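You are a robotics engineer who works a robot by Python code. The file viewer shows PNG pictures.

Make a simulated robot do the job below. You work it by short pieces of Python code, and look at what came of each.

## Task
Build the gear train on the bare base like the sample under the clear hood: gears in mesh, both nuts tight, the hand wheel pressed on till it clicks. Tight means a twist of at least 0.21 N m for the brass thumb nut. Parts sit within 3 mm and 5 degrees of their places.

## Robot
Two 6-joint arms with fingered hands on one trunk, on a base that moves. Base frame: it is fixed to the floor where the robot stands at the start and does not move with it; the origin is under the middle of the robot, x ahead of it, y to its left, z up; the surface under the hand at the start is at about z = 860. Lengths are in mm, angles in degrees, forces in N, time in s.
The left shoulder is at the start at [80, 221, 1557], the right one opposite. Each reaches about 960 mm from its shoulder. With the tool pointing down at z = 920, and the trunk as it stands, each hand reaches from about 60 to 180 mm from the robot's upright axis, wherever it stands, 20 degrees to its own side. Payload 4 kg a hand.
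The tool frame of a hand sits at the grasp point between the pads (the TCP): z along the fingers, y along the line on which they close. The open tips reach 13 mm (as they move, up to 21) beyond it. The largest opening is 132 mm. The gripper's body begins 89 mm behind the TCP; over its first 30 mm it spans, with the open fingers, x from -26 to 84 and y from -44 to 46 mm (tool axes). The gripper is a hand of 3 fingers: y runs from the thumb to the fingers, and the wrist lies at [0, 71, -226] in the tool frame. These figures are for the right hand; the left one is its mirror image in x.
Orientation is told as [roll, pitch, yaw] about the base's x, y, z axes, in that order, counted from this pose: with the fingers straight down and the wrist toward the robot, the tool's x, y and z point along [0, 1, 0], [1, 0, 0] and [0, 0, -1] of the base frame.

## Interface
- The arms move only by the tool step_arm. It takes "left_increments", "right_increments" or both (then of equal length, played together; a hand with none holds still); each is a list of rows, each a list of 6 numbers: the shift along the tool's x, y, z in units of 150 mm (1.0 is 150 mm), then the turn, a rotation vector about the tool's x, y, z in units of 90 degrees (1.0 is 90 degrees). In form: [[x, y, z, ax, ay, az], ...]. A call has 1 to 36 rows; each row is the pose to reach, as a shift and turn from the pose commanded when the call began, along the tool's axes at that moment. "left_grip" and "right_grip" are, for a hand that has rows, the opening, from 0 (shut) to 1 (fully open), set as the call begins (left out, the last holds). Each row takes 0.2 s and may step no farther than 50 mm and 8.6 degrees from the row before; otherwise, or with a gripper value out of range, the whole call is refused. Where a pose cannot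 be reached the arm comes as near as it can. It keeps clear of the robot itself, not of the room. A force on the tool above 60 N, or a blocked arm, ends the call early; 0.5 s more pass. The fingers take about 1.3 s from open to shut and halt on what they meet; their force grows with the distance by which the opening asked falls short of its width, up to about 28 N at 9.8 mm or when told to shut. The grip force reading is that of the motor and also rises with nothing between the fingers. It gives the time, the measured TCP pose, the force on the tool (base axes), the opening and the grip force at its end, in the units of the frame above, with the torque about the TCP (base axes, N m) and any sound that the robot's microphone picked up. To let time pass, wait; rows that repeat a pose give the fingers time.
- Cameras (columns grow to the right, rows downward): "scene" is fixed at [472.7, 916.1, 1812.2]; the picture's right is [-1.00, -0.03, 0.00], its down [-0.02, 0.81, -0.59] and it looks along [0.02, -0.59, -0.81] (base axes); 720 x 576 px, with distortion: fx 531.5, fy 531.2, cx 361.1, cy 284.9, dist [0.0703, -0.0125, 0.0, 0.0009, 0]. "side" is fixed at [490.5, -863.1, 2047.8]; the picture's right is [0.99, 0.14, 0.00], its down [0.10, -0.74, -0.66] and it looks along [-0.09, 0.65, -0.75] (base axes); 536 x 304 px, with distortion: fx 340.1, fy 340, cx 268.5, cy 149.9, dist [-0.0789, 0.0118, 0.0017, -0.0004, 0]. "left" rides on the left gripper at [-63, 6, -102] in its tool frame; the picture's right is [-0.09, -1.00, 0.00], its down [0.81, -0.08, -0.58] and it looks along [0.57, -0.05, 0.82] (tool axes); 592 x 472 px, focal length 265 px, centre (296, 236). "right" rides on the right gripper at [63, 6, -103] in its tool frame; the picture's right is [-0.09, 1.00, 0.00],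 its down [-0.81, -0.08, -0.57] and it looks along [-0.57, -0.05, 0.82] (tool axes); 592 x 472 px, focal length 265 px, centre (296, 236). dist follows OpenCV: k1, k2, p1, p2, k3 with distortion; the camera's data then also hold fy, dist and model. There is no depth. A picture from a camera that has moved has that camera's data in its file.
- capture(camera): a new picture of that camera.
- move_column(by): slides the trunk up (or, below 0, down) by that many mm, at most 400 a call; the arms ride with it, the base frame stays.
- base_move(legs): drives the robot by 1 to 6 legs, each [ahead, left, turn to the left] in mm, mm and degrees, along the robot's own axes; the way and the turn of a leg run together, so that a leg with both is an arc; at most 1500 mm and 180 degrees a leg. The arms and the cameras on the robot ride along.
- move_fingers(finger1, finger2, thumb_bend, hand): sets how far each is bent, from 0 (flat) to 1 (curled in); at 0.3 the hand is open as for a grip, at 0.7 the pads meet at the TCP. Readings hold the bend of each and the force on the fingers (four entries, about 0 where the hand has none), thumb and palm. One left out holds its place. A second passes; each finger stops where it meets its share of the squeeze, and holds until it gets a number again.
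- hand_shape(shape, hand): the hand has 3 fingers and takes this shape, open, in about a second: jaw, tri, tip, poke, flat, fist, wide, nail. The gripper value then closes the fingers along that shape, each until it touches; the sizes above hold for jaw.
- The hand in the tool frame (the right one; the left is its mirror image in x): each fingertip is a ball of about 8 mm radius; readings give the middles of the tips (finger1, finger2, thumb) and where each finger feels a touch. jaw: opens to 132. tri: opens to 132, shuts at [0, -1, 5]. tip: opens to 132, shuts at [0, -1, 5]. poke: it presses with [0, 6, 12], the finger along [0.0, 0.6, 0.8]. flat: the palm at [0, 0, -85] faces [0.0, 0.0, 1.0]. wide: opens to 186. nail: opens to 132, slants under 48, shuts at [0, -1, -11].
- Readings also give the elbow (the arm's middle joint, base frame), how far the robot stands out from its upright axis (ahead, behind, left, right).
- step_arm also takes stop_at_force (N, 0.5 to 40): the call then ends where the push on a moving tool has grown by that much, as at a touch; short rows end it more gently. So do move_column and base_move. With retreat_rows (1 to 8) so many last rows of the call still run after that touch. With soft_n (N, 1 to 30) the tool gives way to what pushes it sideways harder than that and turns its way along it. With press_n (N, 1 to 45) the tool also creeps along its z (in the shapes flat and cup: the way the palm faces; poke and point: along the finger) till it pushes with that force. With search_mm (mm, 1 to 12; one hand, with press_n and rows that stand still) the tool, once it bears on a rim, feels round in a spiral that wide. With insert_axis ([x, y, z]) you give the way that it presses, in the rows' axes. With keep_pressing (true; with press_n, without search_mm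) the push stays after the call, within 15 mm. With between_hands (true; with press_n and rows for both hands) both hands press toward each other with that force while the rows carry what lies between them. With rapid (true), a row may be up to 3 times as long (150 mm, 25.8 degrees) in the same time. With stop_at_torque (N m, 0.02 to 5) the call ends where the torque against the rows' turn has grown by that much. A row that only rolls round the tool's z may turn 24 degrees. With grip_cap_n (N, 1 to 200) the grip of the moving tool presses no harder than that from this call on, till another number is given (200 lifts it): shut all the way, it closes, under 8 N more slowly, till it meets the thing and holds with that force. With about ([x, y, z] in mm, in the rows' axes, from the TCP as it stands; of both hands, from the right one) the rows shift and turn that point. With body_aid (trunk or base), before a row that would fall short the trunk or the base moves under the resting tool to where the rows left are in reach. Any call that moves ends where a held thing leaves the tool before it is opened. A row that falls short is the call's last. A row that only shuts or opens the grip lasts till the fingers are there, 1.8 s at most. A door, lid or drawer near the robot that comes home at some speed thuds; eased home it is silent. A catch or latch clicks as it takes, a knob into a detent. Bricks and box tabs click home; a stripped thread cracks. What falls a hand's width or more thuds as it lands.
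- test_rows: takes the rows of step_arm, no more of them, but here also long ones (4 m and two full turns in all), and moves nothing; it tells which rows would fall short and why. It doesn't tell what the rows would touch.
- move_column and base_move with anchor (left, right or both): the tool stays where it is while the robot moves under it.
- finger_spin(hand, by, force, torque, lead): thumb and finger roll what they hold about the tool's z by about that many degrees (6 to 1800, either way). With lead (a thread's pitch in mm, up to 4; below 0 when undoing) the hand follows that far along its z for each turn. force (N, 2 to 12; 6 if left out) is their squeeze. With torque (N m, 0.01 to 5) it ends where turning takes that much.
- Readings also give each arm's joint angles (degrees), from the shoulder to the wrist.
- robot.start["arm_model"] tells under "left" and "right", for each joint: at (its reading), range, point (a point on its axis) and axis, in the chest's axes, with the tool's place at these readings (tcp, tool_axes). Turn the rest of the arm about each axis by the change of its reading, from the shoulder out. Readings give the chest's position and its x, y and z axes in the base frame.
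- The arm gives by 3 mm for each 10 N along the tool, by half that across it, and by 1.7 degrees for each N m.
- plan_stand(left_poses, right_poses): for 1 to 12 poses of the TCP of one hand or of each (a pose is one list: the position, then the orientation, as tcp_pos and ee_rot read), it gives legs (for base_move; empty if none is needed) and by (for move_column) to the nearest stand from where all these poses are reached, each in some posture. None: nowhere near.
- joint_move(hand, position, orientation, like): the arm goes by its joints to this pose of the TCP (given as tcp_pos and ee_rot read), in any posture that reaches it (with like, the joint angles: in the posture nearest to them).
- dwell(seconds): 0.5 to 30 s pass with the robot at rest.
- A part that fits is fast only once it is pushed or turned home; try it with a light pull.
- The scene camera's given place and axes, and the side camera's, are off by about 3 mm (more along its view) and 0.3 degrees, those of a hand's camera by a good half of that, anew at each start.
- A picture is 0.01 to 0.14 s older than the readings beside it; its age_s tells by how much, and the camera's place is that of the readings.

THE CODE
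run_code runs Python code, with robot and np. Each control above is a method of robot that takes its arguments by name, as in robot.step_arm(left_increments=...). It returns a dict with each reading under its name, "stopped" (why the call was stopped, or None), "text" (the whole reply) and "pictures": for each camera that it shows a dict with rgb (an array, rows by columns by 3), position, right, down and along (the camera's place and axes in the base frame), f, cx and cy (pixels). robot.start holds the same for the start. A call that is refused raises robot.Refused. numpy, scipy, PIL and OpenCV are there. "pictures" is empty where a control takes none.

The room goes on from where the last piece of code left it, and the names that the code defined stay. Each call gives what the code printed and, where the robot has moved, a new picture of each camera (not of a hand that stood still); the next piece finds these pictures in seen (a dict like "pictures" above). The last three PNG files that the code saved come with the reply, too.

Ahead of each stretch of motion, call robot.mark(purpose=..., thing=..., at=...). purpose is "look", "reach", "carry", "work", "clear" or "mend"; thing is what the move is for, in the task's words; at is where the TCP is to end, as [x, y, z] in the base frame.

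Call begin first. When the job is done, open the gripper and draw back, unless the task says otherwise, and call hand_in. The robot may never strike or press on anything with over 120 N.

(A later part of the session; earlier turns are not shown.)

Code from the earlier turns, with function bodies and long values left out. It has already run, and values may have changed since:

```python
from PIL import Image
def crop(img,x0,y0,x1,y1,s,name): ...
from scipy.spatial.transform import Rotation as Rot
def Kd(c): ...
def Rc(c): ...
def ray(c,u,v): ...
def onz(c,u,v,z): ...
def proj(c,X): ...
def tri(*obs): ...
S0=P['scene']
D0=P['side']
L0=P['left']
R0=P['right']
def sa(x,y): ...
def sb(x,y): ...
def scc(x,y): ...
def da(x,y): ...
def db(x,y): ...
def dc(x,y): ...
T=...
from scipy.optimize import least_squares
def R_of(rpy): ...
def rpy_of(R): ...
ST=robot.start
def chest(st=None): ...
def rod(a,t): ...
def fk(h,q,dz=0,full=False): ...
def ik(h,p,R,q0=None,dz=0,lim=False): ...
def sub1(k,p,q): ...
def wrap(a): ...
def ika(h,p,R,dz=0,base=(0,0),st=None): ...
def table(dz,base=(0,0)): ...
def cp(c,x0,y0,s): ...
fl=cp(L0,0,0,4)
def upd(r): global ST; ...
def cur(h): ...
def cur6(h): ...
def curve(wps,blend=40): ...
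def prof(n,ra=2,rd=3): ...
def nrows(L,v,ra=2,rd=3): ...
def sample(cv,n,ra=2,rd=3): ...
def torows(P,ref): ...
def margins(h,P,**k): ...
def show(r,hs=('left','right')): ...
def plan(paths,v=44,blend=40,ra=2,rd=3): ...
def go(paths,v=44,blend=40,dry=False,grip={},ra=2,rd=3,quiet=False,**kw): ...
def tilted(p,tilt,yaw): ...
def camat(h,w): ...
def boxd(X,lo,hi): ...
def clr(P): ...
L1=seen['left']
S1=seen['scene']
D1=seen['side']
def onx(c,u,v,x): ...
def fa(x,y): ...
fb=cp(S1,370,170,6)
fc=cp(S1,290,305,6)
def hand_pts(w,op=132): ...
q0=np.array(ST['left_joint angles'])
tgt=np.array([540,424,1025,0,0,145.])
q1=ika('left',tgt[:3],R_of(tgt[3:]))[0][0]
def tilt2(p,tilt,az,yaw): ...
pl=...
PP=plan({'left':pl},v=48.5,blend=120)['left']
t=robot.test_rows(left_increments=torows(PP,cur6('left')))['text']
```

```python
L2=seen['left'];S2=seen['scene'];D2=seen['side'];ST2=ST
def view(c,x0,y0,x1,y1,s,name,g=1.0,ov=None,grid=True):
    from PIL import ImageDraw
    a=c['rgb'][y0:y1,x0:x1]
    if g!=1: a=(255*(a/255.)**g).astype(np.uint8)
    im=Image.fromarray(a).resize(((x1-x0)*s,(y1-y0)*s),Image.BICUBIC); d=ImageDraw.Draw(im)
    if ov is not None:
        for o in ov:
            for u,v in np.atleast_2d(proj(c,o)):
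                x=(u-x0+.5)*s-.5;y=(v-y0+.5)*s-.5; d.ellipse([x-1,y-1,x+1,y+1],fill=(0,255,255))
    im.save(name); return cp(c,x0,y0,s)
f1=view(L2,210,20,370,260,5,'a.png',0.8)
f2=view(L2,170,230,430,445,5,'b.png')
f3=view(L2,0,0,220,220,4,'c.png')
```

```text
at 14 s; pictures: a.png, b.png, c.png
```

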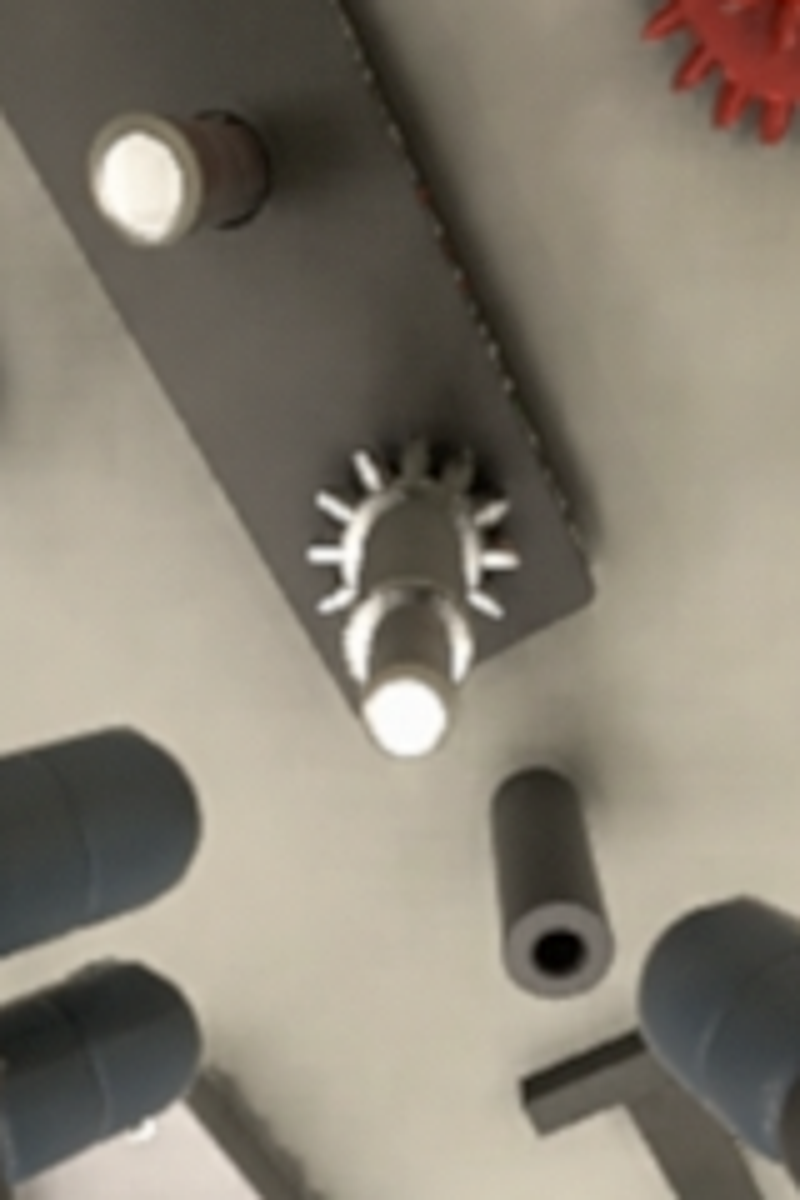

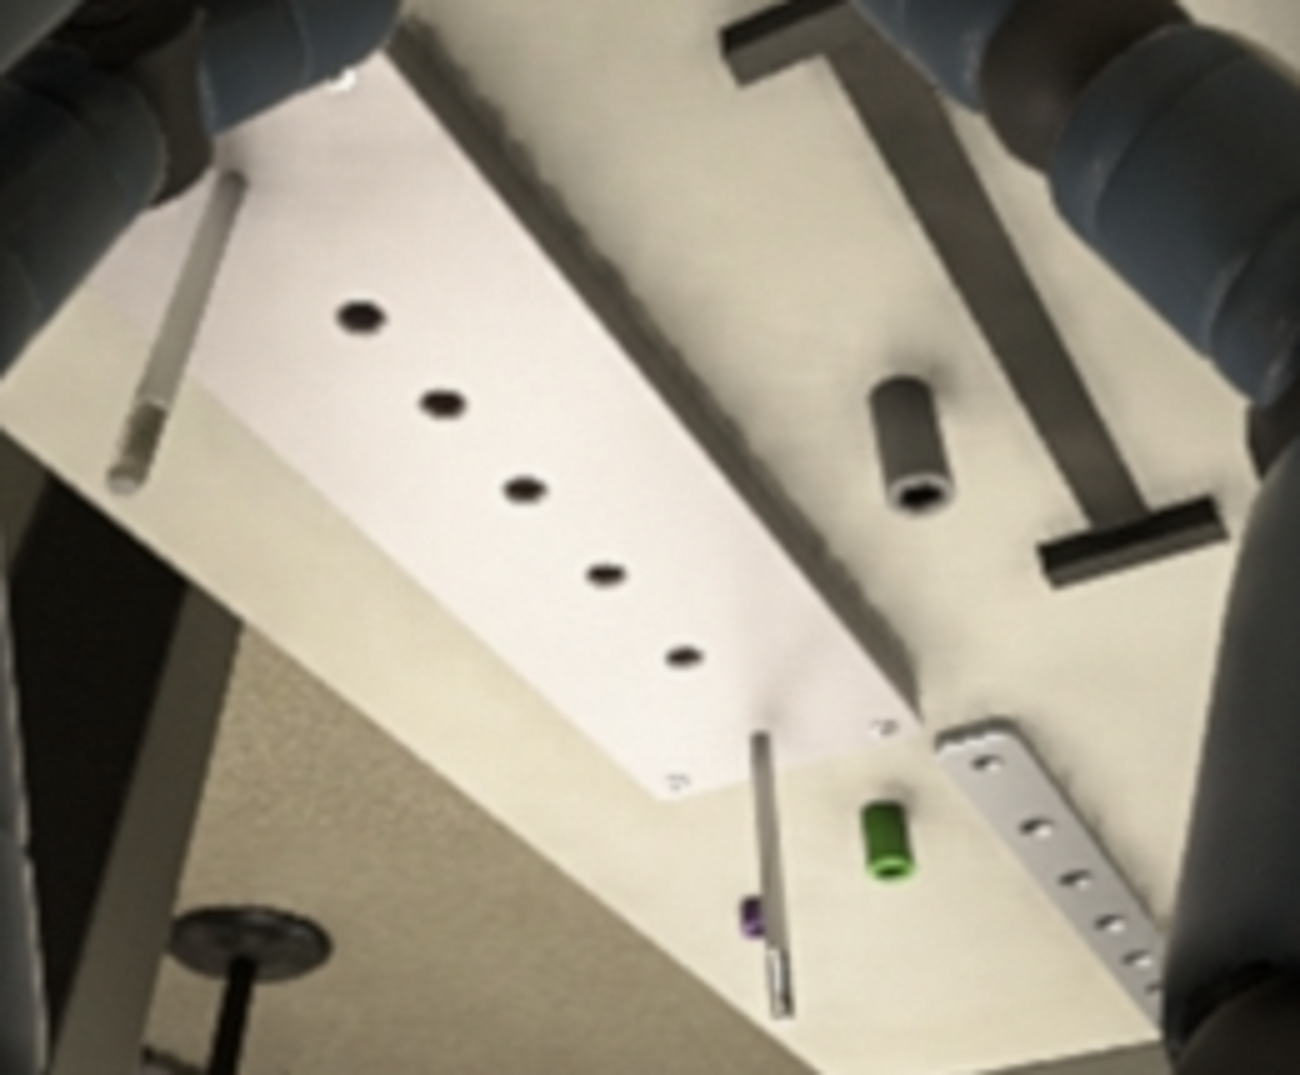

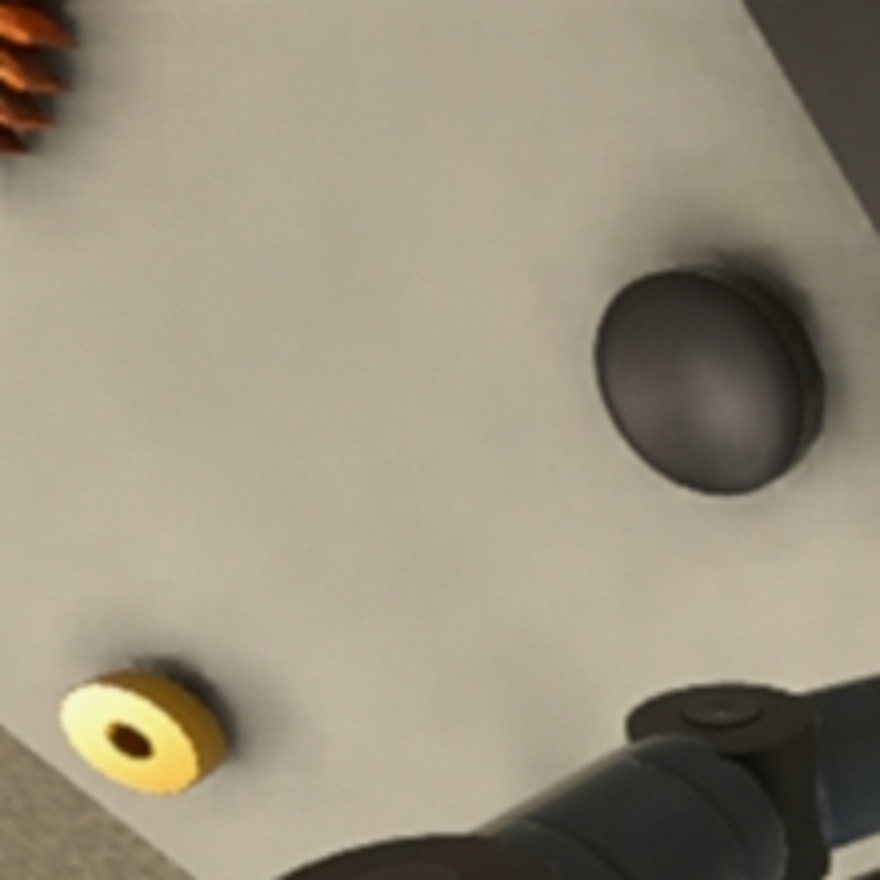

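```python
for c,n in ((S0,'scene'),(S1,'scene'),(S2,'scene'),(D0,'side'),(D1,'side'),(D2,'side'),(L0,'left'),(L1,'left'),(L2,'left'),(R0,'right')): c['cam']=n
OBS={}
def add(n,*o,sig=0.4):
    OBS.setdefault(n,[]).extend([(c,u,v,sig) for c,u,v in o])
for k in ['bridge h0','bridge h6','bridge h5','nutR','yellow','greenR','purpleR','base screw','base screw2','base screw3','orange','nutL','pillar top','pillar2 top','purpleL','S nutL','S nutR','S a4','S screw']: add(k,*T[k],sig=0.6)
add('pillar2 top',f1(559,950));add('nutL',f3(130,740));add('greenR',f2(890,870));add('bridge h6',f2(987,764));add('bridge h5',f2(1037,827));add('base screw',f2(884,728));add('base screw2',f2(677,781))
add('grey',f2(921,493),sb(268,606))
for n,a,b in zip(['h4','h3','h2','h1','h0'],[(270,389),(271,498),(271,603),(273,701),(273,792)],[(684,657),(606,574),(525,490),(443,404),(361,317)]): add(n,fb(*a),f2(*b),sig=0.3)
add('h0',da(335,507),sig=0.6)
add('studL top',fb(295,785),f2(123,482),sig=0.7);add('studR top',fb(287,126),f2(783,1013),sig=0.7)
add('drive top',fc(260,210),f1(406,715));add('ax0 top',fc(244,412),f1(141,183));add('ax0 foot',fc(252,510),f1(218,170),sig=0.6)
add('ax2 top',fc(214,736),fl(143,788));add('ax2 foot',fc(226,824),fl(497,588),sig=0.7);add('ax1 foot',fc(240,662),fl(400,182),sig=0.7)
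CAL={k:np.zeros(6) for k in ('scene','side','left','right')}
PTS={}
def corr(c,x=None):
    x=CAL[c['cam']] if x is None else x
    R=Rc(c); R2=Rot.from_rotvec(np.radians(x[3:])).as_matrix()@R
    d=dict(c); d['position']=np.array(c['position'])+R.T@x[:3]; d['right'],d['down'],d['along']=R2; return d
def fproj(c,X):
    Y=np.array([c['right'],c['down'],c['along']])@(X-c['position']); x,y=Y[0]/Y[2],Y[1]/Y[2]
    if 'dist' in c:
        k1,k2,p1,p2,_=c['dist'];r2=x*x+y*y;f=1+k1*r2+k2*r2*r2
        x,y=x*f+2*p1*x*y+p2*(r2+2*x*x),y*f+p1*(r2+2*y*y)+2*p2*x*y
    return np.array([c['f']*x+c['cx'],c.get('fy',c['f'])*y+c['cy']])
EXTRA=[]
def ba(verbose=True):
    names=list(OBS); cams=list(CAL)
    for n in names:
        if n not in PTS: PTS[n]=tri(*[o[:3] for o in OBS[n]])[0]
    pics={}
    for n in names:
        for o in OBS[n]:
            pics[id(o[0])]=o[0]
    hp=[i for i,c in pics.items() if c['cam'] in('left','right')]
    x0=np.r_[np.concatenate([CAL[k] for k in cams]),np.concatenate([PTS[n] for n in names]),np.zeros(6*len(hp))]
    def f(x,det=False):
        cal={k:x[6*i:6*i+6] for i,k in enumerate(cams)}; Q={n:x[24+3*i:27+3*i] for i,n in enumerate(names)}
        e=x[24+3*len(names):].reshape(-1,6)
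        cc={i:corr(c,cal[c['cam']]+(e[hp.index(i)] if i in hp else 0)) for i,c in pics.items()}
        r=[]
        for n in names:
            for c,u,v,s in OBS[n]:
                d=fproj(cc[id(c)],Q[n])-[u,v]; r.append(d/s)
                if det and np.linalg.norm(d)>2*s: print('  res',n,c['cam'],d)
        for k in cams: r.append(cal[k]/(np.array([3,3,5,.3,.3,.3]) if k in('scene','side') else np.array([1.7,1.7,2.5,.17,.17,.17])))
        r.append((e/np.array([.3,.3,.3,.06,.06,.06])).ravel())
        for g in EXTRA: r.append(np.atleast_1d(g(Q,cal)))
        return np.concatenate(r)
    s=least_squares(f,x0,loss='soft_l1',f_scale=2); x=s.x
    sd=np.sqrt(np.diag(np.linalg.inv(s.jac.T@s.jac)))
    for i,k in enumerate(cams):
        CAL[k]=x[6*i:6*i+6]
        print(k,np.round(CAL[k],2).tolist(),np.round(sd[6*i:6*i+6],2).tolist())
    for i,n in enumerate(names):
        PTS[n]=x[24+3*i:27+3*i]
        if verbose: print(n,PTS[n],sd[24+3*i:27+3*i])
    f(x,True); print('cost',s.cost,len(s.fun))
HN=['h0','h1','h2','h3','h4']
EXTRA.append(lambda Q,c:np.array([Q[n][2]-Q['h0'][2] for n in HN[1:]])/0.1)
EXTRA.append(lambda Q,c:np.array([np.linalg.norm(Q[a]-Q[b])-d for a,b,d in zip(HN,HN[1:],[40,45,50,55])])/0.4)
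EXTRA.append(lambda Q,c:np.array([Q['studL top'][2]-Q['studR top'][2],Q['ax0 top'][2]-Q['ax2 top'][2],Q['ax0 foot'][2]-Q['ax2 foot'][2],Q['pillar top'][2]-Q['pillar2 top'][2],Q['nutL'][2]-Q['nutR'][2],Q['purpleL'][2]-Q['purpleR'][2],Q['bridge h0'][2]-Q['bridge h6'][2]])/0.3)
ba()
def sphere_sil(c,X,r,n=40):
    d=X-c['position'];L=np.linalg.norm(d);d/=L;a=np.cross(d,[0,0,1.]);a/=np.linalg.norm(a);b=np.cross(d,a)
    t=np.linspace(0,2*np.pi,n);return X-d*r*r/L+r*np.sqrt(1-r*r/L/L)*(np.outer(np.cos(t),a)+np.outer(np.sin(t),b))
def tips(h,st=None):
    st=st or ST
    return np.array(st[h+'_tcp_pos'])+np.array(st[h+'_fingertips'])@R_of(st[h+'_ee_rot']).T
c=corr(L2)
view(c,190,140,420,280,6,'a.png',0.6,[sphere_sil(c,X,8) for X in tips('left')])
```

```text
scene [0.08, 2.37, -5.01, 0.41, 0.04, -0.03] [2.27, 2.49, 2.69, 0.13, 0.12, 0.13]
side [-0.09, -0.42, 1.63, -0.09, -0.0, 0.11] [2.71, 2.74, 4.06, 0.11, 0.1, 0.18]
left [1.2, 0.46, 2.72, 0.09, -0.18, 0.03] [0.78, 1.07, 1.49, 0.12, 0.14, 0.13]
right [-1.42, 0.6, -0.94, 0.04, 0.05, 0.06] [1.34, 1.32, 1.93, 0.15, 0.16, 0.15]
bridge h0 [ 424.6 -351.9  867.7] [1.7 2.5 2. ]
bridge h6 [431.7 -47.8 867.8] [1.3 1.5 2. ]
bridge h5 [ 430.3 -108.   867.8] [1.4 1.6 2.1]
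nutR [ 548.7 -207.5  874.1] [1.4 2.2 2.2]
yellow [ 621.7 -120.5  882.2] [1.5 2.  2.9]
greenR [375.4 -79.1 882.8] [1.5 2.4 2.3]
purpleR [ 292.7 -134.3  869.7] [1.9 2.4 2.3]
base screw [414.5  16.7 878.5] [1.3 2.3 2.3]
base screw2 [330.6  18.  877.5] [1.5 2.2 2.3]
base screw3 [337.6 353.7 879.4] [1.4 2.  3.5]
orange [381.8 636.4 883.6] [0.9 0.9 2.3]
nutL [287.6 510.6 874.1] [1.3 0.7 2.2]
pillar top [343.7 416.9 920.9] [1.3 1.8 2.8]
pillar2 top [534.1 367.3 920.9] [0.7 1.4 2.8]
purpleL [619.8 591.2 869.8] [1.2 0.7 2.3]
S nutL [ 698.   330.  1130.5] [1.4 2.3 2.7]
S nutR [ 691.5   24.4 1128.9] [1.6 2.5 2.3]
S a4 [ 693.2   84.8 1115.7] [1.5 2.5 2.4]
S screw [ 656.8  347.1 1049.6] [1.4 2.1 3. ]
grey [484.4 159.6 893.9] [1.1 2.7 2.8]
h4 [373.8  92.2 877.3] [1.1 1.3 2.1]
h3 [375.1 147.2 877.3] [1.  1.2 2.1]
h2 [376.2 197.1 877.3] [1.  1.1 2.1]
h1 [377.1 242.  877.3] [0.9 1.  2.1]
h0 [378.1 282.  877.3] [0.9 1.  2.1]
studL top [379.5 337.1 963.6] [1.4 1.3 2.2]
studR top [373.8  36.  963.5] [1.7 2.8 2.2]
drive top [540.3 429.6 963.4] [0.7 1.1 3.2]
ax0 top [542.  490.1 947.7] [0.6 0.5 2. ]
ax0 foot [542.2 490.4 880.7] [0.7 0.6 2.5]
ax2 top [543.7 590.  947.7] [0.8 0.6 2. ]
ax2 foot [544.4 590.5 880.7] [1.  0.7 2.5]
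ax1 foot [543.  540.7 880.2] [1.3 0.6 3.1]
cost 9.81137591692542 219
at 14 s; pictures: a.png
```

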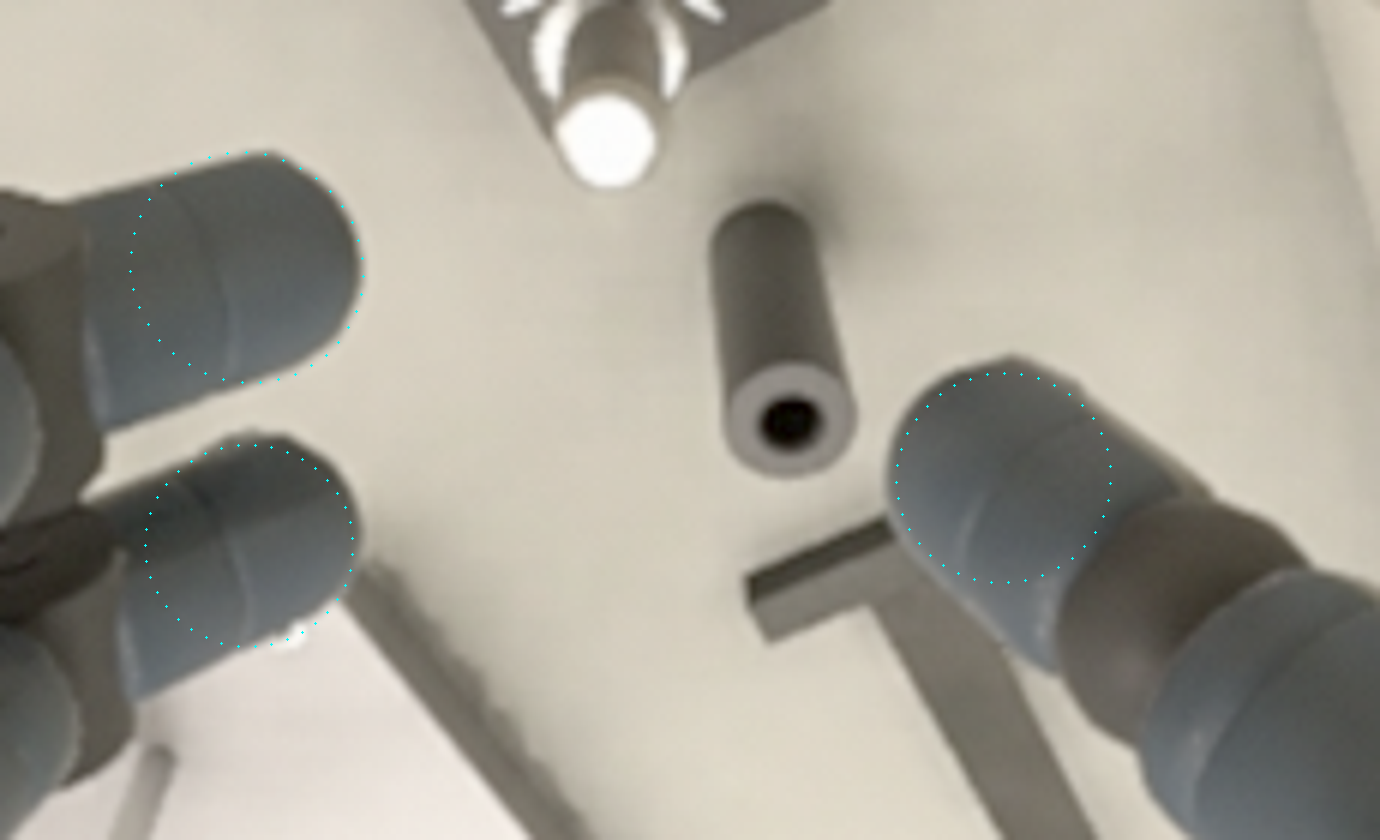

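```python
def toolcam(c,st,h):
    c=corr(c);p=np.array(st[h+'_tcp_pos']);R=R_of(st[h+'_ee_rot']);d=dict(c);d['position']=R.T@(c['position']-p)
    for k in('right','down','along'): d[k]=R.T@c[k]
    return d
tc=toolcam(L2,ST2,'left');print(tc['position'])
for n,(u,v,x) in {'DIP':(178,178,-22),'PIP':(95,224,-24),'PIP outer':(57,236,-24),'DIP outer':(156,181,-22),'tPIP':(487,286,-13),'tPIP out':(516,303,-13),'tDIP':(385,235,-9)}.items(): print(n,onx(tc,u,v,x))
tc0=toolcam(L0,robot.start,'left')
for n,(u,v,x) in {'DIP':(90,178,-22),'PIP':(53,234,-24),'tPIP':(500,290,-13)}.items(): print('open',n,onx(tc0,u,v,x))
def circ(X,r,n=36):
    t=np.linspace(0,2*np.pi,n,endpoint=False);return np.array(X)+r*np.c_[np.cos(t),np.sin(t),0*t]
c=corr(L2);d=PTS['drive top'];a=PTS['ax0 top']
view(c,220,30,350,230,6,'a.png',0.7,[circ(d,5),circ([d[0],d[1],940],9),circ([d[0],d[1],892],17.5),circ(a-[0,0,1],5),circ(PTS['ax0 foot'],6.5),circ(PTS['pillar2 top'],9)])
```

```text
[ -61.2    4.8 -100. ]
DIP [-22.   41.  -15.3]
PIP [-24.   47.8 -48.3]
PIP outer [-24.   52.3 -53.8]
DIP outer [-22.   46.7 -19.1]
tPIP [-13.  -52.9 -48.1]
tPIP out [-13.  -57.3 -53.8]
tDIP [ -9.  -33.  -20.5]
open DIP [-22.   65.  -20.7]
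open PIP [-24.   52.2 -53.2]
open tPIP [-13.  -58.1 -49.7]
at 14 s; pictures: a.png
```

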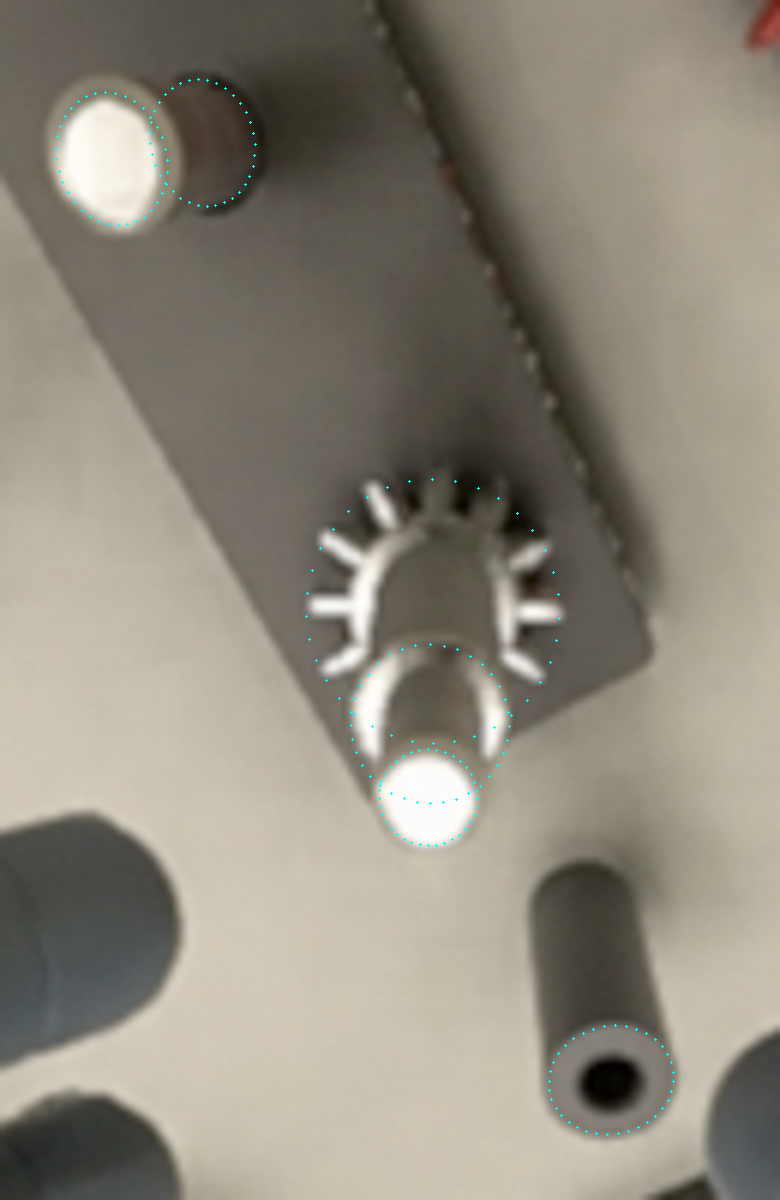

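```python
def tcp_for(xy,z,yaw,off=(0,2.0)):
    R=R_of([0,0,yaw]); return np.r_[np.array([xy[0],xy[1],z])-R@np.array([off[0],off[1],0]),0,0,yaw]
g=tcp_for(PTS['drive top'],922,145)
robot.mark(purpose='reach',thing='pinion shaft',at=g[:3].tolist())
r=go({'left':[g+[0,0,60,0,0,0],g]},v=25,blend=20)
print(g)
```

```text
t 16.7 stopped: None | sound: None
left [543.6, 429.5, 924.7] [-0.2, 0.0, 145.0] F [-0.1, -0.8, 0.6] T [0.03, -0.02, 0.0] w 40.5 g 0.1 ff [0.1, 0.0, 0.0, 0.0, 0.0, 0.0]
[541.9 428.5 922.    0.    0.  145. ]
at 17 s; pictures: scene, left, side
```

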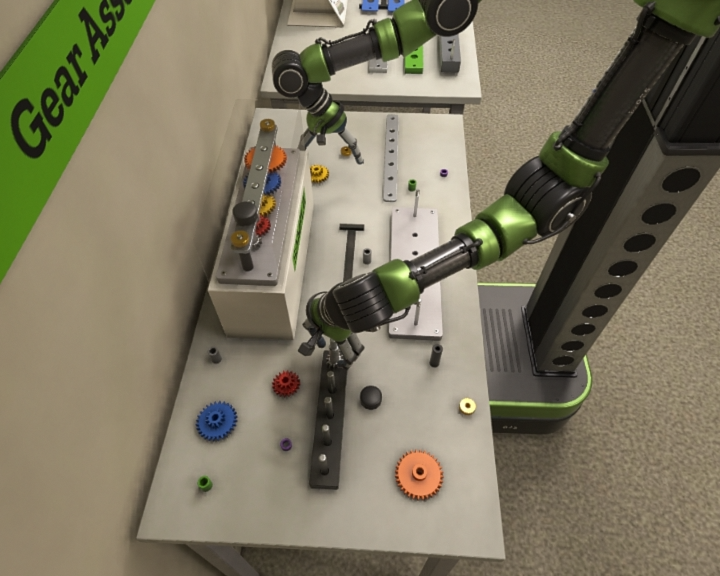

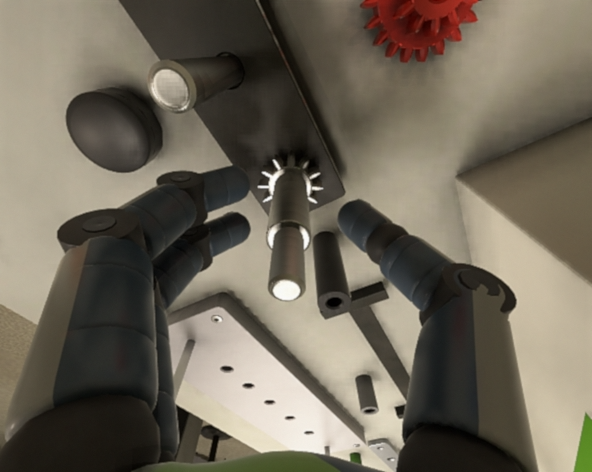

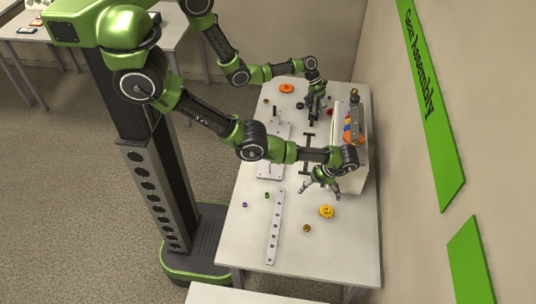

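```python
def cap(n):
    r=robot.capture(camera=n); c=r['pictures'][n]; c['cam']=n
    if 'left_tcp_pos' in r: upd(r)
    c['st']={k:v for k,v in ST.items() if k not in('pictures','text')}
    return c
L3=cap('left');show(ST,['left']);print(ST['text'][:200]);print(L3['position'],seen['left']['position'])
f1=view(L3,230,140,400,330,6,'a.png',0.7)
f2=view(L3,130,30,270,130,6,'b.png',0.7)
f3=view(L3,170,290,410,460,5,'c.png')
```

```text
t 16.7 stopped: None | sound: None
left [543.6, 429.5, 924.7] [-0.2, 0.0, 145.0] F [-0.1, -0.8, 0.6] T [0.03, -0.02, 0.0] w 40.5 g 0.1 ff [0.1, 0.0, 0.0, 0.0, 0.0, 0.0]
time_s: 16.7
left_tcp_pos: [543.6, 429.5, 924.7]
left_ee_rot: [-0.2, 0.0, 145.0]
left_contact_force: [-0.1, -0.8, 0.6]
left_ft_torque: [0.03, -0.02, 0.0]
left_grip_width: 40.5
left_grasp_force: 0.1
le
[ 573.1  483.7 1027.2] [ 573.1  483.7 1027.2]
at 17 s; pictures: a.png, b.png, c.png
```

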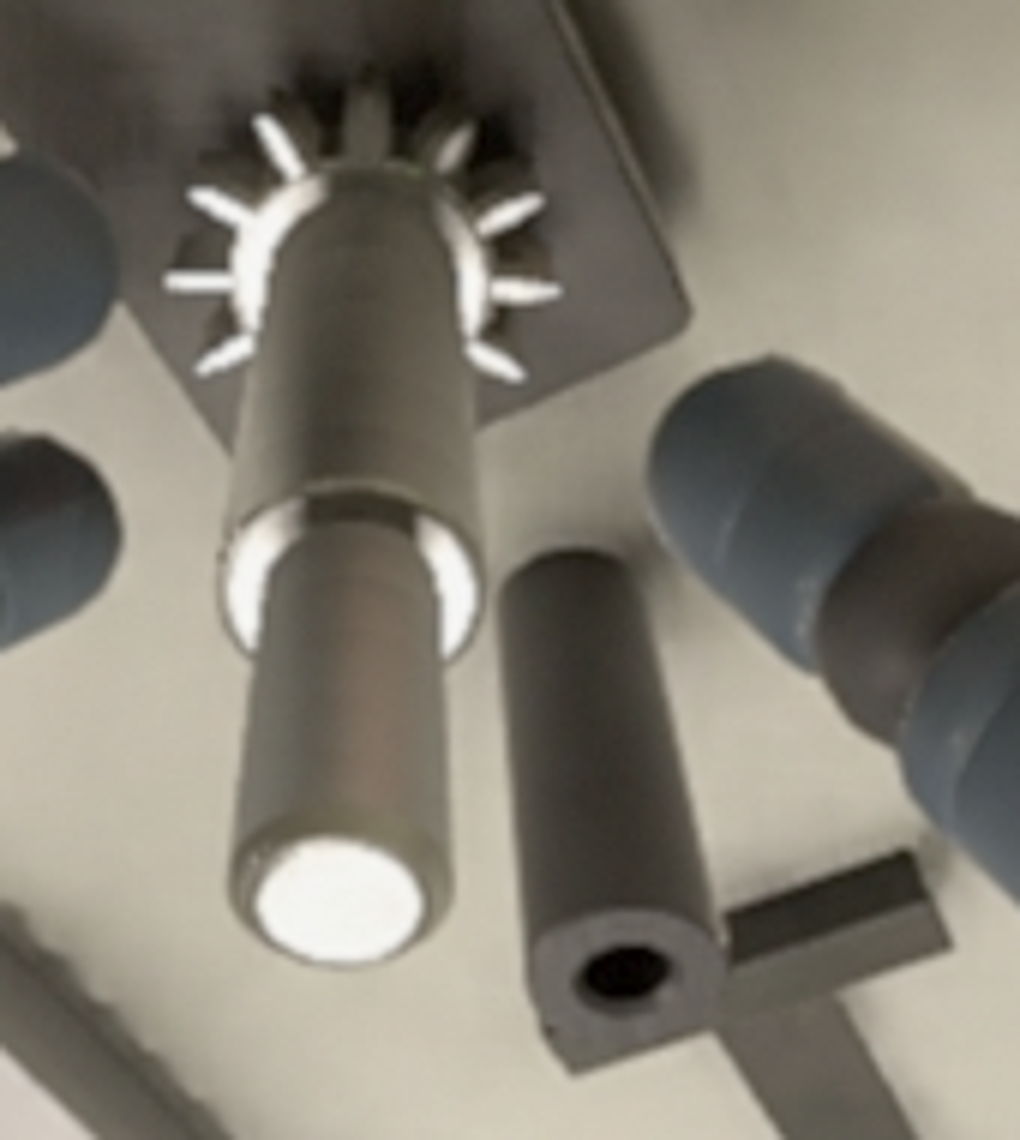

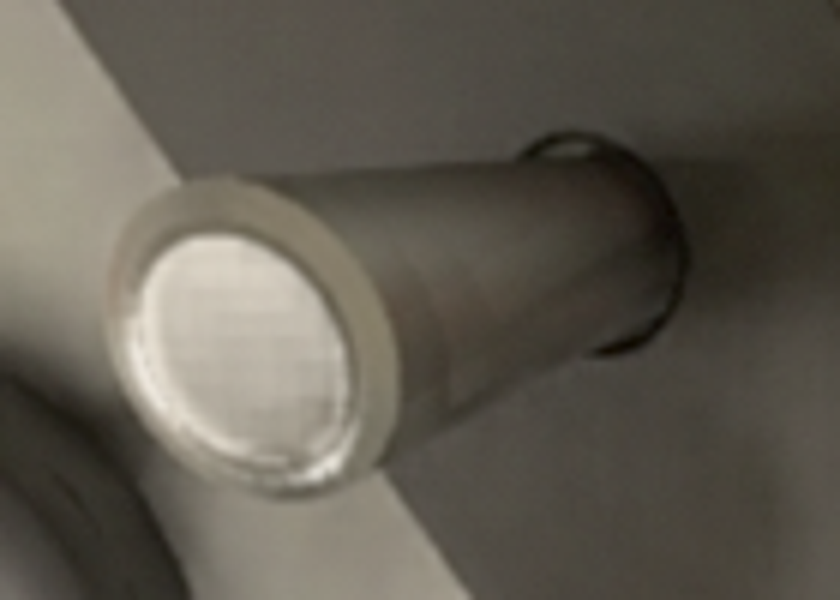

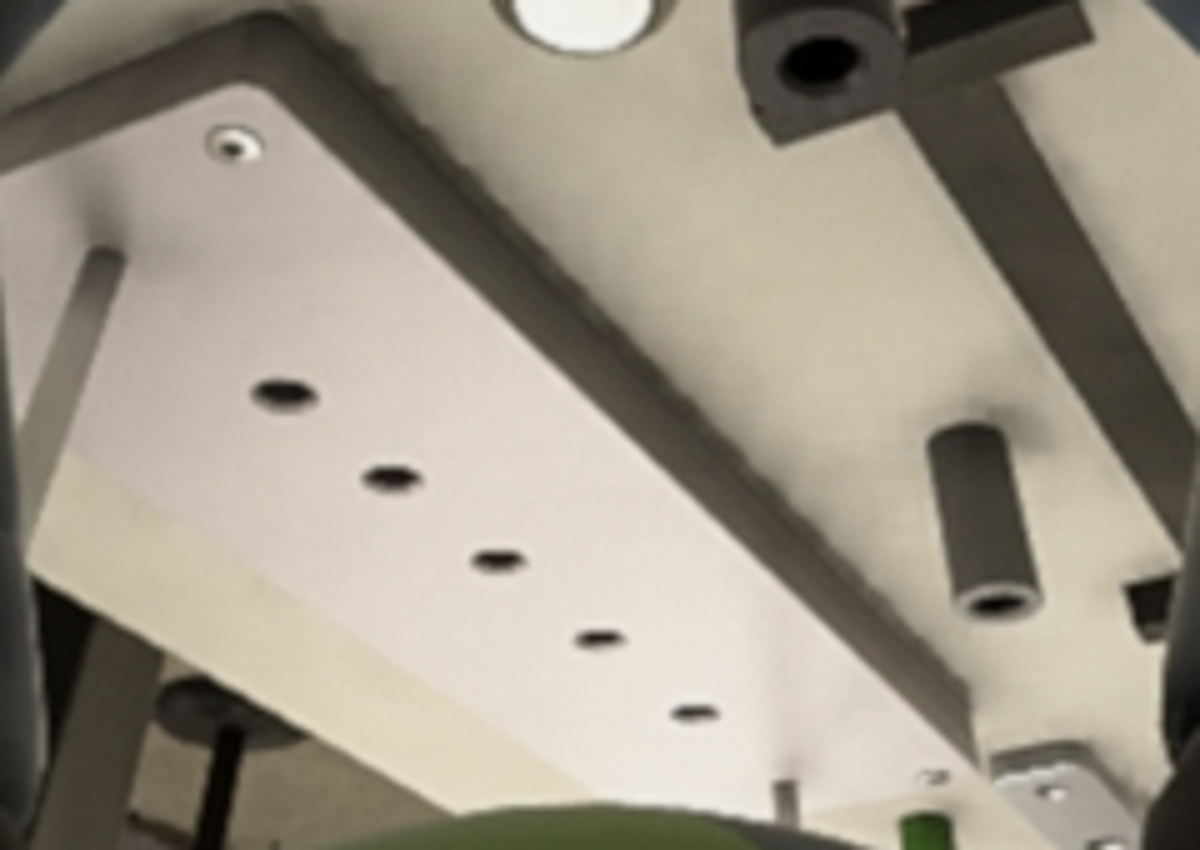

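```python
add('drive top',f1(340,900));add('pillar2 top',f1(625,975));add('ax0 top',f2(243,347),sig=0.7);add('ax0 foot',f2(592,243),sig=0.7)
for n,b in zip(HN,[(285,395),(392,479),(498,561),(599,639),(695,713)]): add(n,f3(*b),sig=0.3)
add('grey',f3(998,603));add('bridge h6',f3(1051,792));add('base screw',f3(933,778))
add('pinion',f1(363,285),cp(L2,210,20,5)(413,557))
add('sleeve',f1(351,590),cp(L2,210,20,5)(409,647),sig=0.7)
ba(False)
for n in HN+['drive top','pinion','sleeve','ax0 top','ax0 foot','pillar2 top','studL top']: print(n,PTS[n])
def intool(h,X,st=None):
    st=st or ST
    return (np.array(X)-st[h+'_tcp_pos'])@R_of(st[h+'_ee_rot'])
print(intool('left',[PTS['drive top'],PTS['sleeve'],PTS['pinion']]))
```

```text
scene [0.06, 2.13, -4.26, 0.42, 0.04, -0.05] [2.27, 2.41, 2.59, 0.12, 0.12, 0.13]
side [-0.13, -0.8, 3.19, -0.11, -0.0, 0.09] [2.7, 2.76, 4.14, 0.11, 0.1, 0.18]
left [0.51, 0.4, 3.07, 0.07, -0.25, 0.06] [0.67, 1.05, 1.51, 0.11, 0.14, 0.12]
right [-1.82, 0.43, -1.79, 0.03, 0.07, 0.06] [1.37, 1.3, 1.95, 0.15, 0.17, 0.15]
cost 17.54622339491157 257
h0 [378.2 282.5 878.2]
h1 [377.1 242.6 878.2]
h2 [376.2 197.8 878.2]
h3 [375.  147.9 878.2]
h4 [373.8  93.  878.2]
drive top [540.6 430.9 967.5]
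pinion [540.6 430.6 892.7]
sleeve [540.3 430.4 939.4]
ax0 top [541.5 490.3 948.4]
ax0 foot [542.1 490.3 881.1]
pillar2 top [533.6 367.9 921.7]
studL top [379.6 337.6 964.1]
[[  0.4   3.3 -42.8]
 [  1.1   3.2 -14.7]
 [  0.9   3.1  32. ]]
at 17 s; pictures: none, as the robot has not moved
```

```python
def step(h,rows,grip=None,quiet=False,**kw):
    a={h+'_increments':[[float(x) for x in np.r_[np.array(w[:3])/150,np.array(list(w[3:])+[0]*(6-len(w)))/90]] for w in rows]}
    if grip is not None: a[h+'_grip']=float(np.clip(grip/132,0,1))
    r=upd(robot.step_arm(**a,**kw))
    if not quiet: show(r,[h]); print('  tips',r[h+'_fingertips'])
    return r
r=step('left',[[0.9,1.2,0]]*4,grip=0)
print(r['text'])
```

```text
t 18.0 stopped: None | sound: None
left [541.5, 428.4, 922.6] [-0.2, 0.0, 145.0] F [-0.1, 0.4, 0.1] T [0.01, 0.01, 0.0] w 10.8 g 0.1 ff [1.4, 0.1, 0.0, 0.0, 1.2, 0.0]
  tips [[-12.4, 12.7, 5.6], [12.2, 11.1, 5.0], [-0.7, -15.3, 3.7]]
time_s: 18.0
left_tcp_pos: [541.5, 428.4, 922.6]
left_ee_rot: [-0.2, 0.0, 145.0]
left_contact_force: [-0.1, 0.4, 0.1]
left_mean force: [-0.03, 0.21, 0.15]
left_ft_torque: [0.01, 0.01, 0.0]
left_grip_width: 10.8
left_grasp_force: 0.1
left_shape: tip
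left_bend: [0.67, 0.68, 0.66]
left_finger forces: [1.4, 0.1, 0.0, 0.0, 1.2, 0.0]
left_fingertips: [[-12.4, 12.7, 5.6], [12.2, 11.1, 5.0], [-0.7, -15.3, 3.7]]
left_touch: [[-7.2, 8.0, 6.6], -, [0.3, -7.6, 4.2]]
left_joint angles: [31.6, 14.4, 0.0, 73.2, 38.0, -73.1, 106.5]
left_elbow: [192.8, 291.5, 1203.8]
right_tcp_pos: [583.7, -90.9, 942.9]
right_ee_rot: [-0.1, 0.1, 0.0]
right_contact_force: [-0.7, 0.7, -0.3]
right_mean force: [-0.22, 0.25, 0.01]
right_ft_torque: [-0.02, -0.02, -0.02]
right_grip_width: 132.0
right_grasp_force: 0.1
right_shape: jaw
right_bend: [0.3, 0.3, 0.3]
right_finger forces: [0.0, 0.1, 0.0, 0.0, 0.1, 0.0]
right_fingertips: [[12.2, 74.3, 4.8], [-12.5, 73.8, 5.1], [-0.6, -75.3, 4.0]]
right_joint angles: [-12.7, 38.2, 0.0, 38.6, 9.0, -115.7, 13.7]
right_elbow: [336.4, -160.5, 1289.4]
left joints allow a turn about the tool's z of: [290.0, -50.0]
trunk travel left (down, up): [-809.0, 31.0]
robot x, y, heading: [-1.6, 2.2, -0.1]
stands out: [716.0, 290.0, 534.0, 305.0]
chest position: [4.5, 2.6, 1557.5]
chest axes: [[1.0, 0.0, -0.0029], [0.0, 1.0, -0.001], [0.0029, 0.001, 1.0]]
at 18 s; pictures: scene, left, side
```

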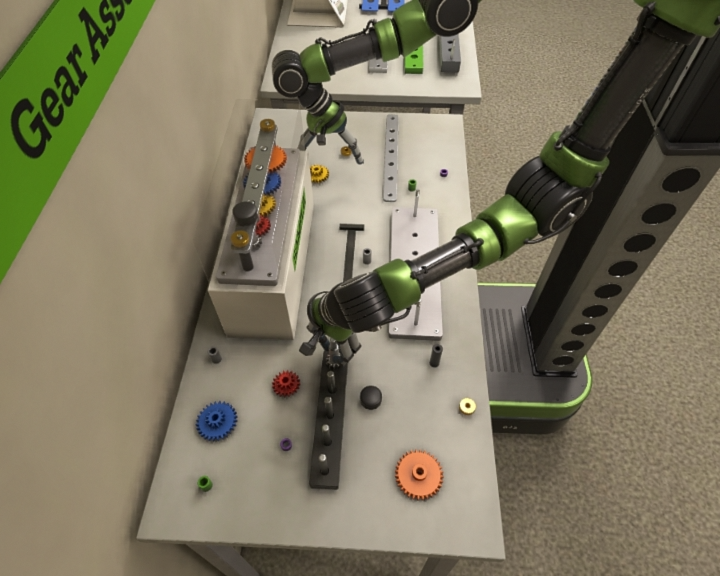

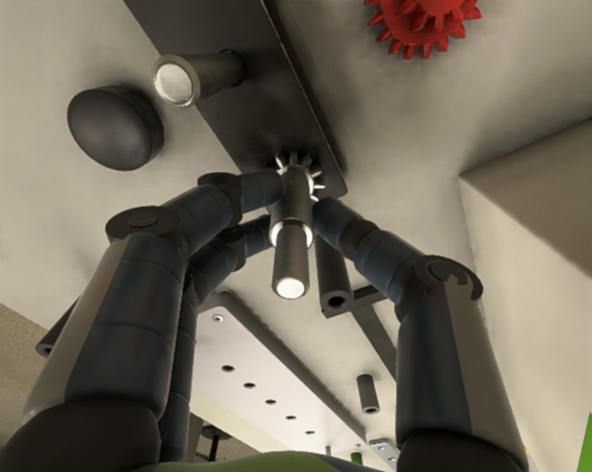

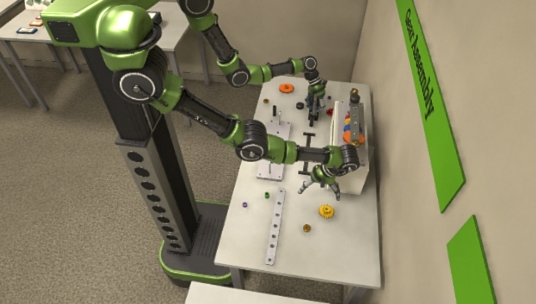

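```python
L4=cap('left');show(ST,['left']);print(ST['left_fingertips'],ST['left_touch'],ST['left_bend'])
f1=view(L4,220,140,400,310,6,'a.png',0.6)
```

```text
t 18.0 stopped: None | sound: None
left [541.5, 428.4, 922.6] [-0.2, 0.0, 145.0] F [-0.1, 0.4, 0.1] T [0.01, 0.01, 0.0] w 10.8 g 0.1 ff [1.4, 0.1, 0.0, 0.0, 1.2, 0.0]
[[-12.4, 12.7, 5.6], [12.2, 11.1, 5.0], [-0.7, -15.3, 3.7]] [[-7.2, 8.0, 6.6], None, [0.3, -7.6, 4.2]] [0.67, 0.68, 0.66]
at 18 s; pictures: a.png
```

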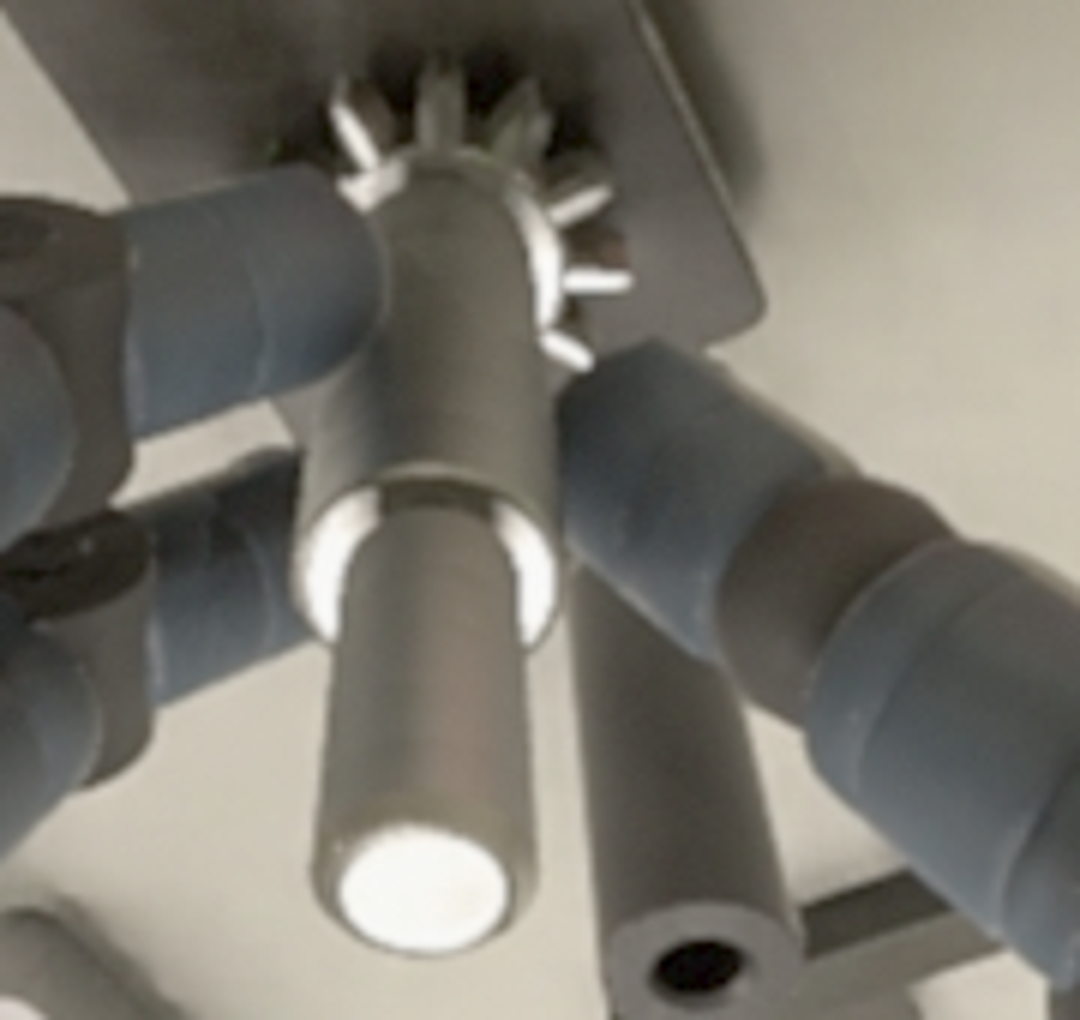

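```python
r=upd(robot.dwell(seconds=0.8));show(r,['left']);print(ST['left_fingertips'],ST['left_touch'],ST['left_bend'],ST['right_tcp_pos'])
L4=cap('left');f1=view(L4,220,140,400,310,6,'a.png',0.6)
```

```text
t 18.8 stopped: None | sound: None
left [540.4, 428.0, 922.4] [-0.2, -0.1, 145.0] F [-0.7, 0.0, 0.0] T [0.06, 0.01, 0.02] w 10.7 g 19.9 ff [12.4, 9.2, 0.1, 0.1, 16.6, 0.0]
[[-12.5, 11.8, 5.8], [12.0, 6.9, 3.9], [-0.5, -13.4, 2.9]] [[-8.4, 8.7, 4.1], [6.6, 4.9, 3.8], [0.8, -7.2, 3.7]] [0.68, 0.71, 0.66] [583.8, -90.7, 943.0]
at 19 s; pictures: scene, side, a.png
```

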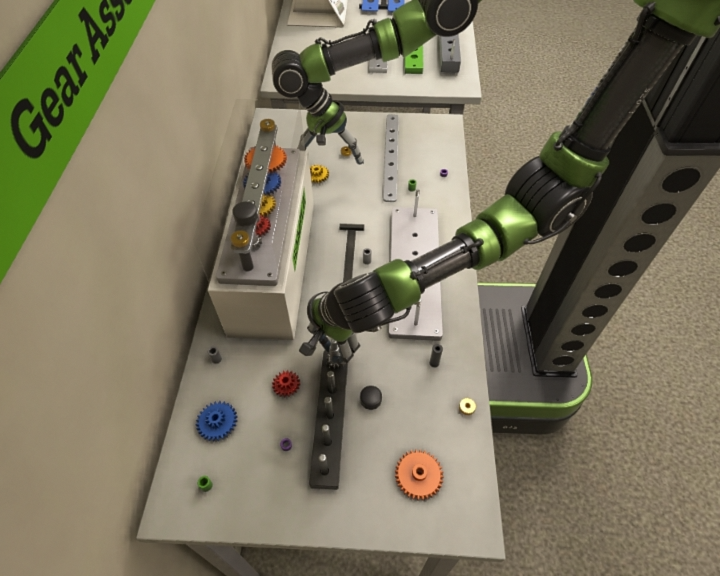

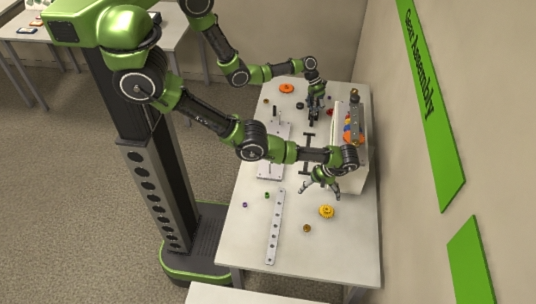

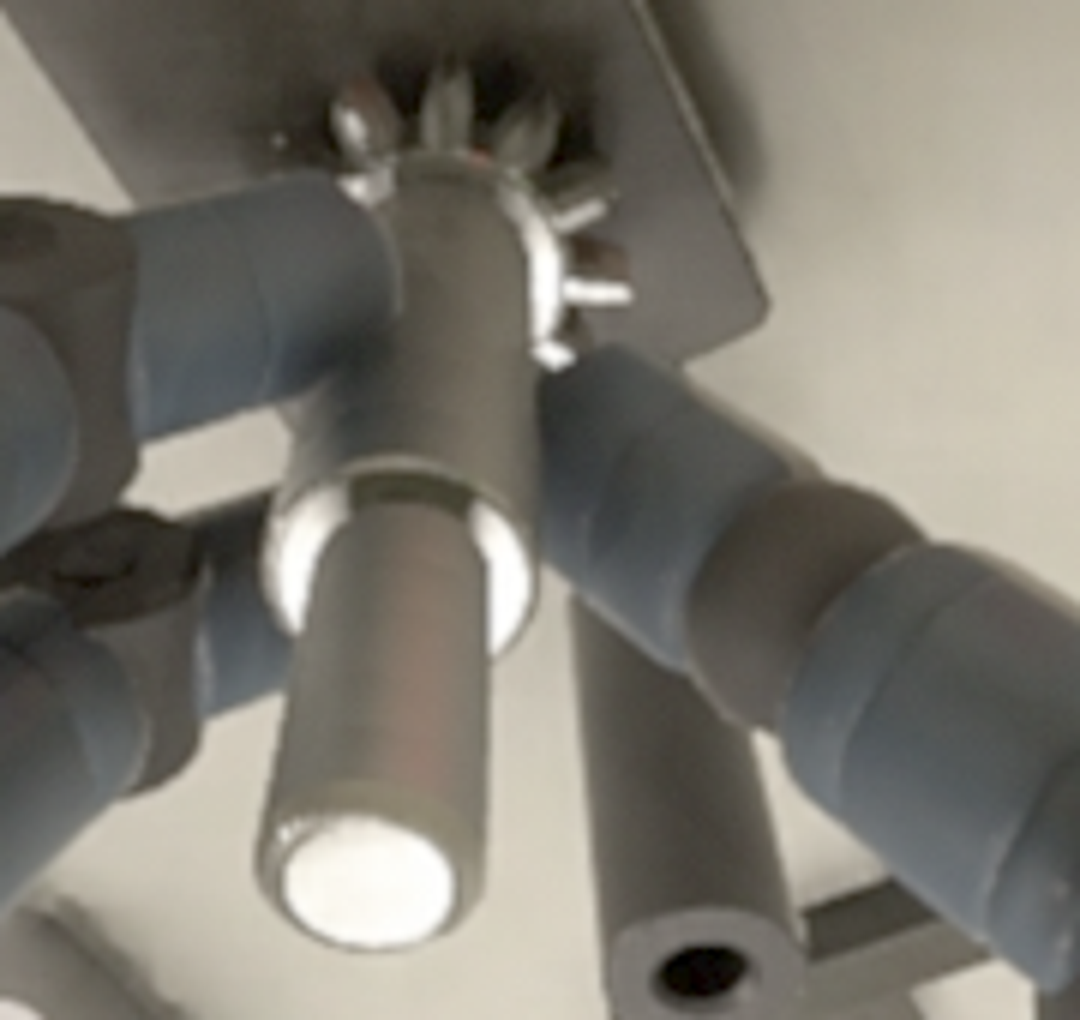

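```python
GR=dict(ST)
w0=cur6('left')
g=tcp_for(PTS['h0'],965,150)
robot.mark(purpose='carry',thing='pinion shaft',at=g[:3].tolist())
r=step('left',[[0,0,-4],[0,0,-12],[0,0,-24],[0,0,-36]],quiet=False)
```

```text
t 20.2 stopped: None | sound: None
left [541.6, 427.7, 958.4] [-0.2, 0.0, 145.0] F [-0.4, 0.3, -1.9] T [-0.04, -0.05, 0.02] w 10.0 g 28.3 ff [18.2, 13.8, 0.0, 0.0, 24.4, 0.1]
  tips [[-12.5, 11.8, 5.8], [11.8, 6.2, 4.4], [0.1, -12.6, 2.0]]
at 20 s; pictures: scene, left, side
```

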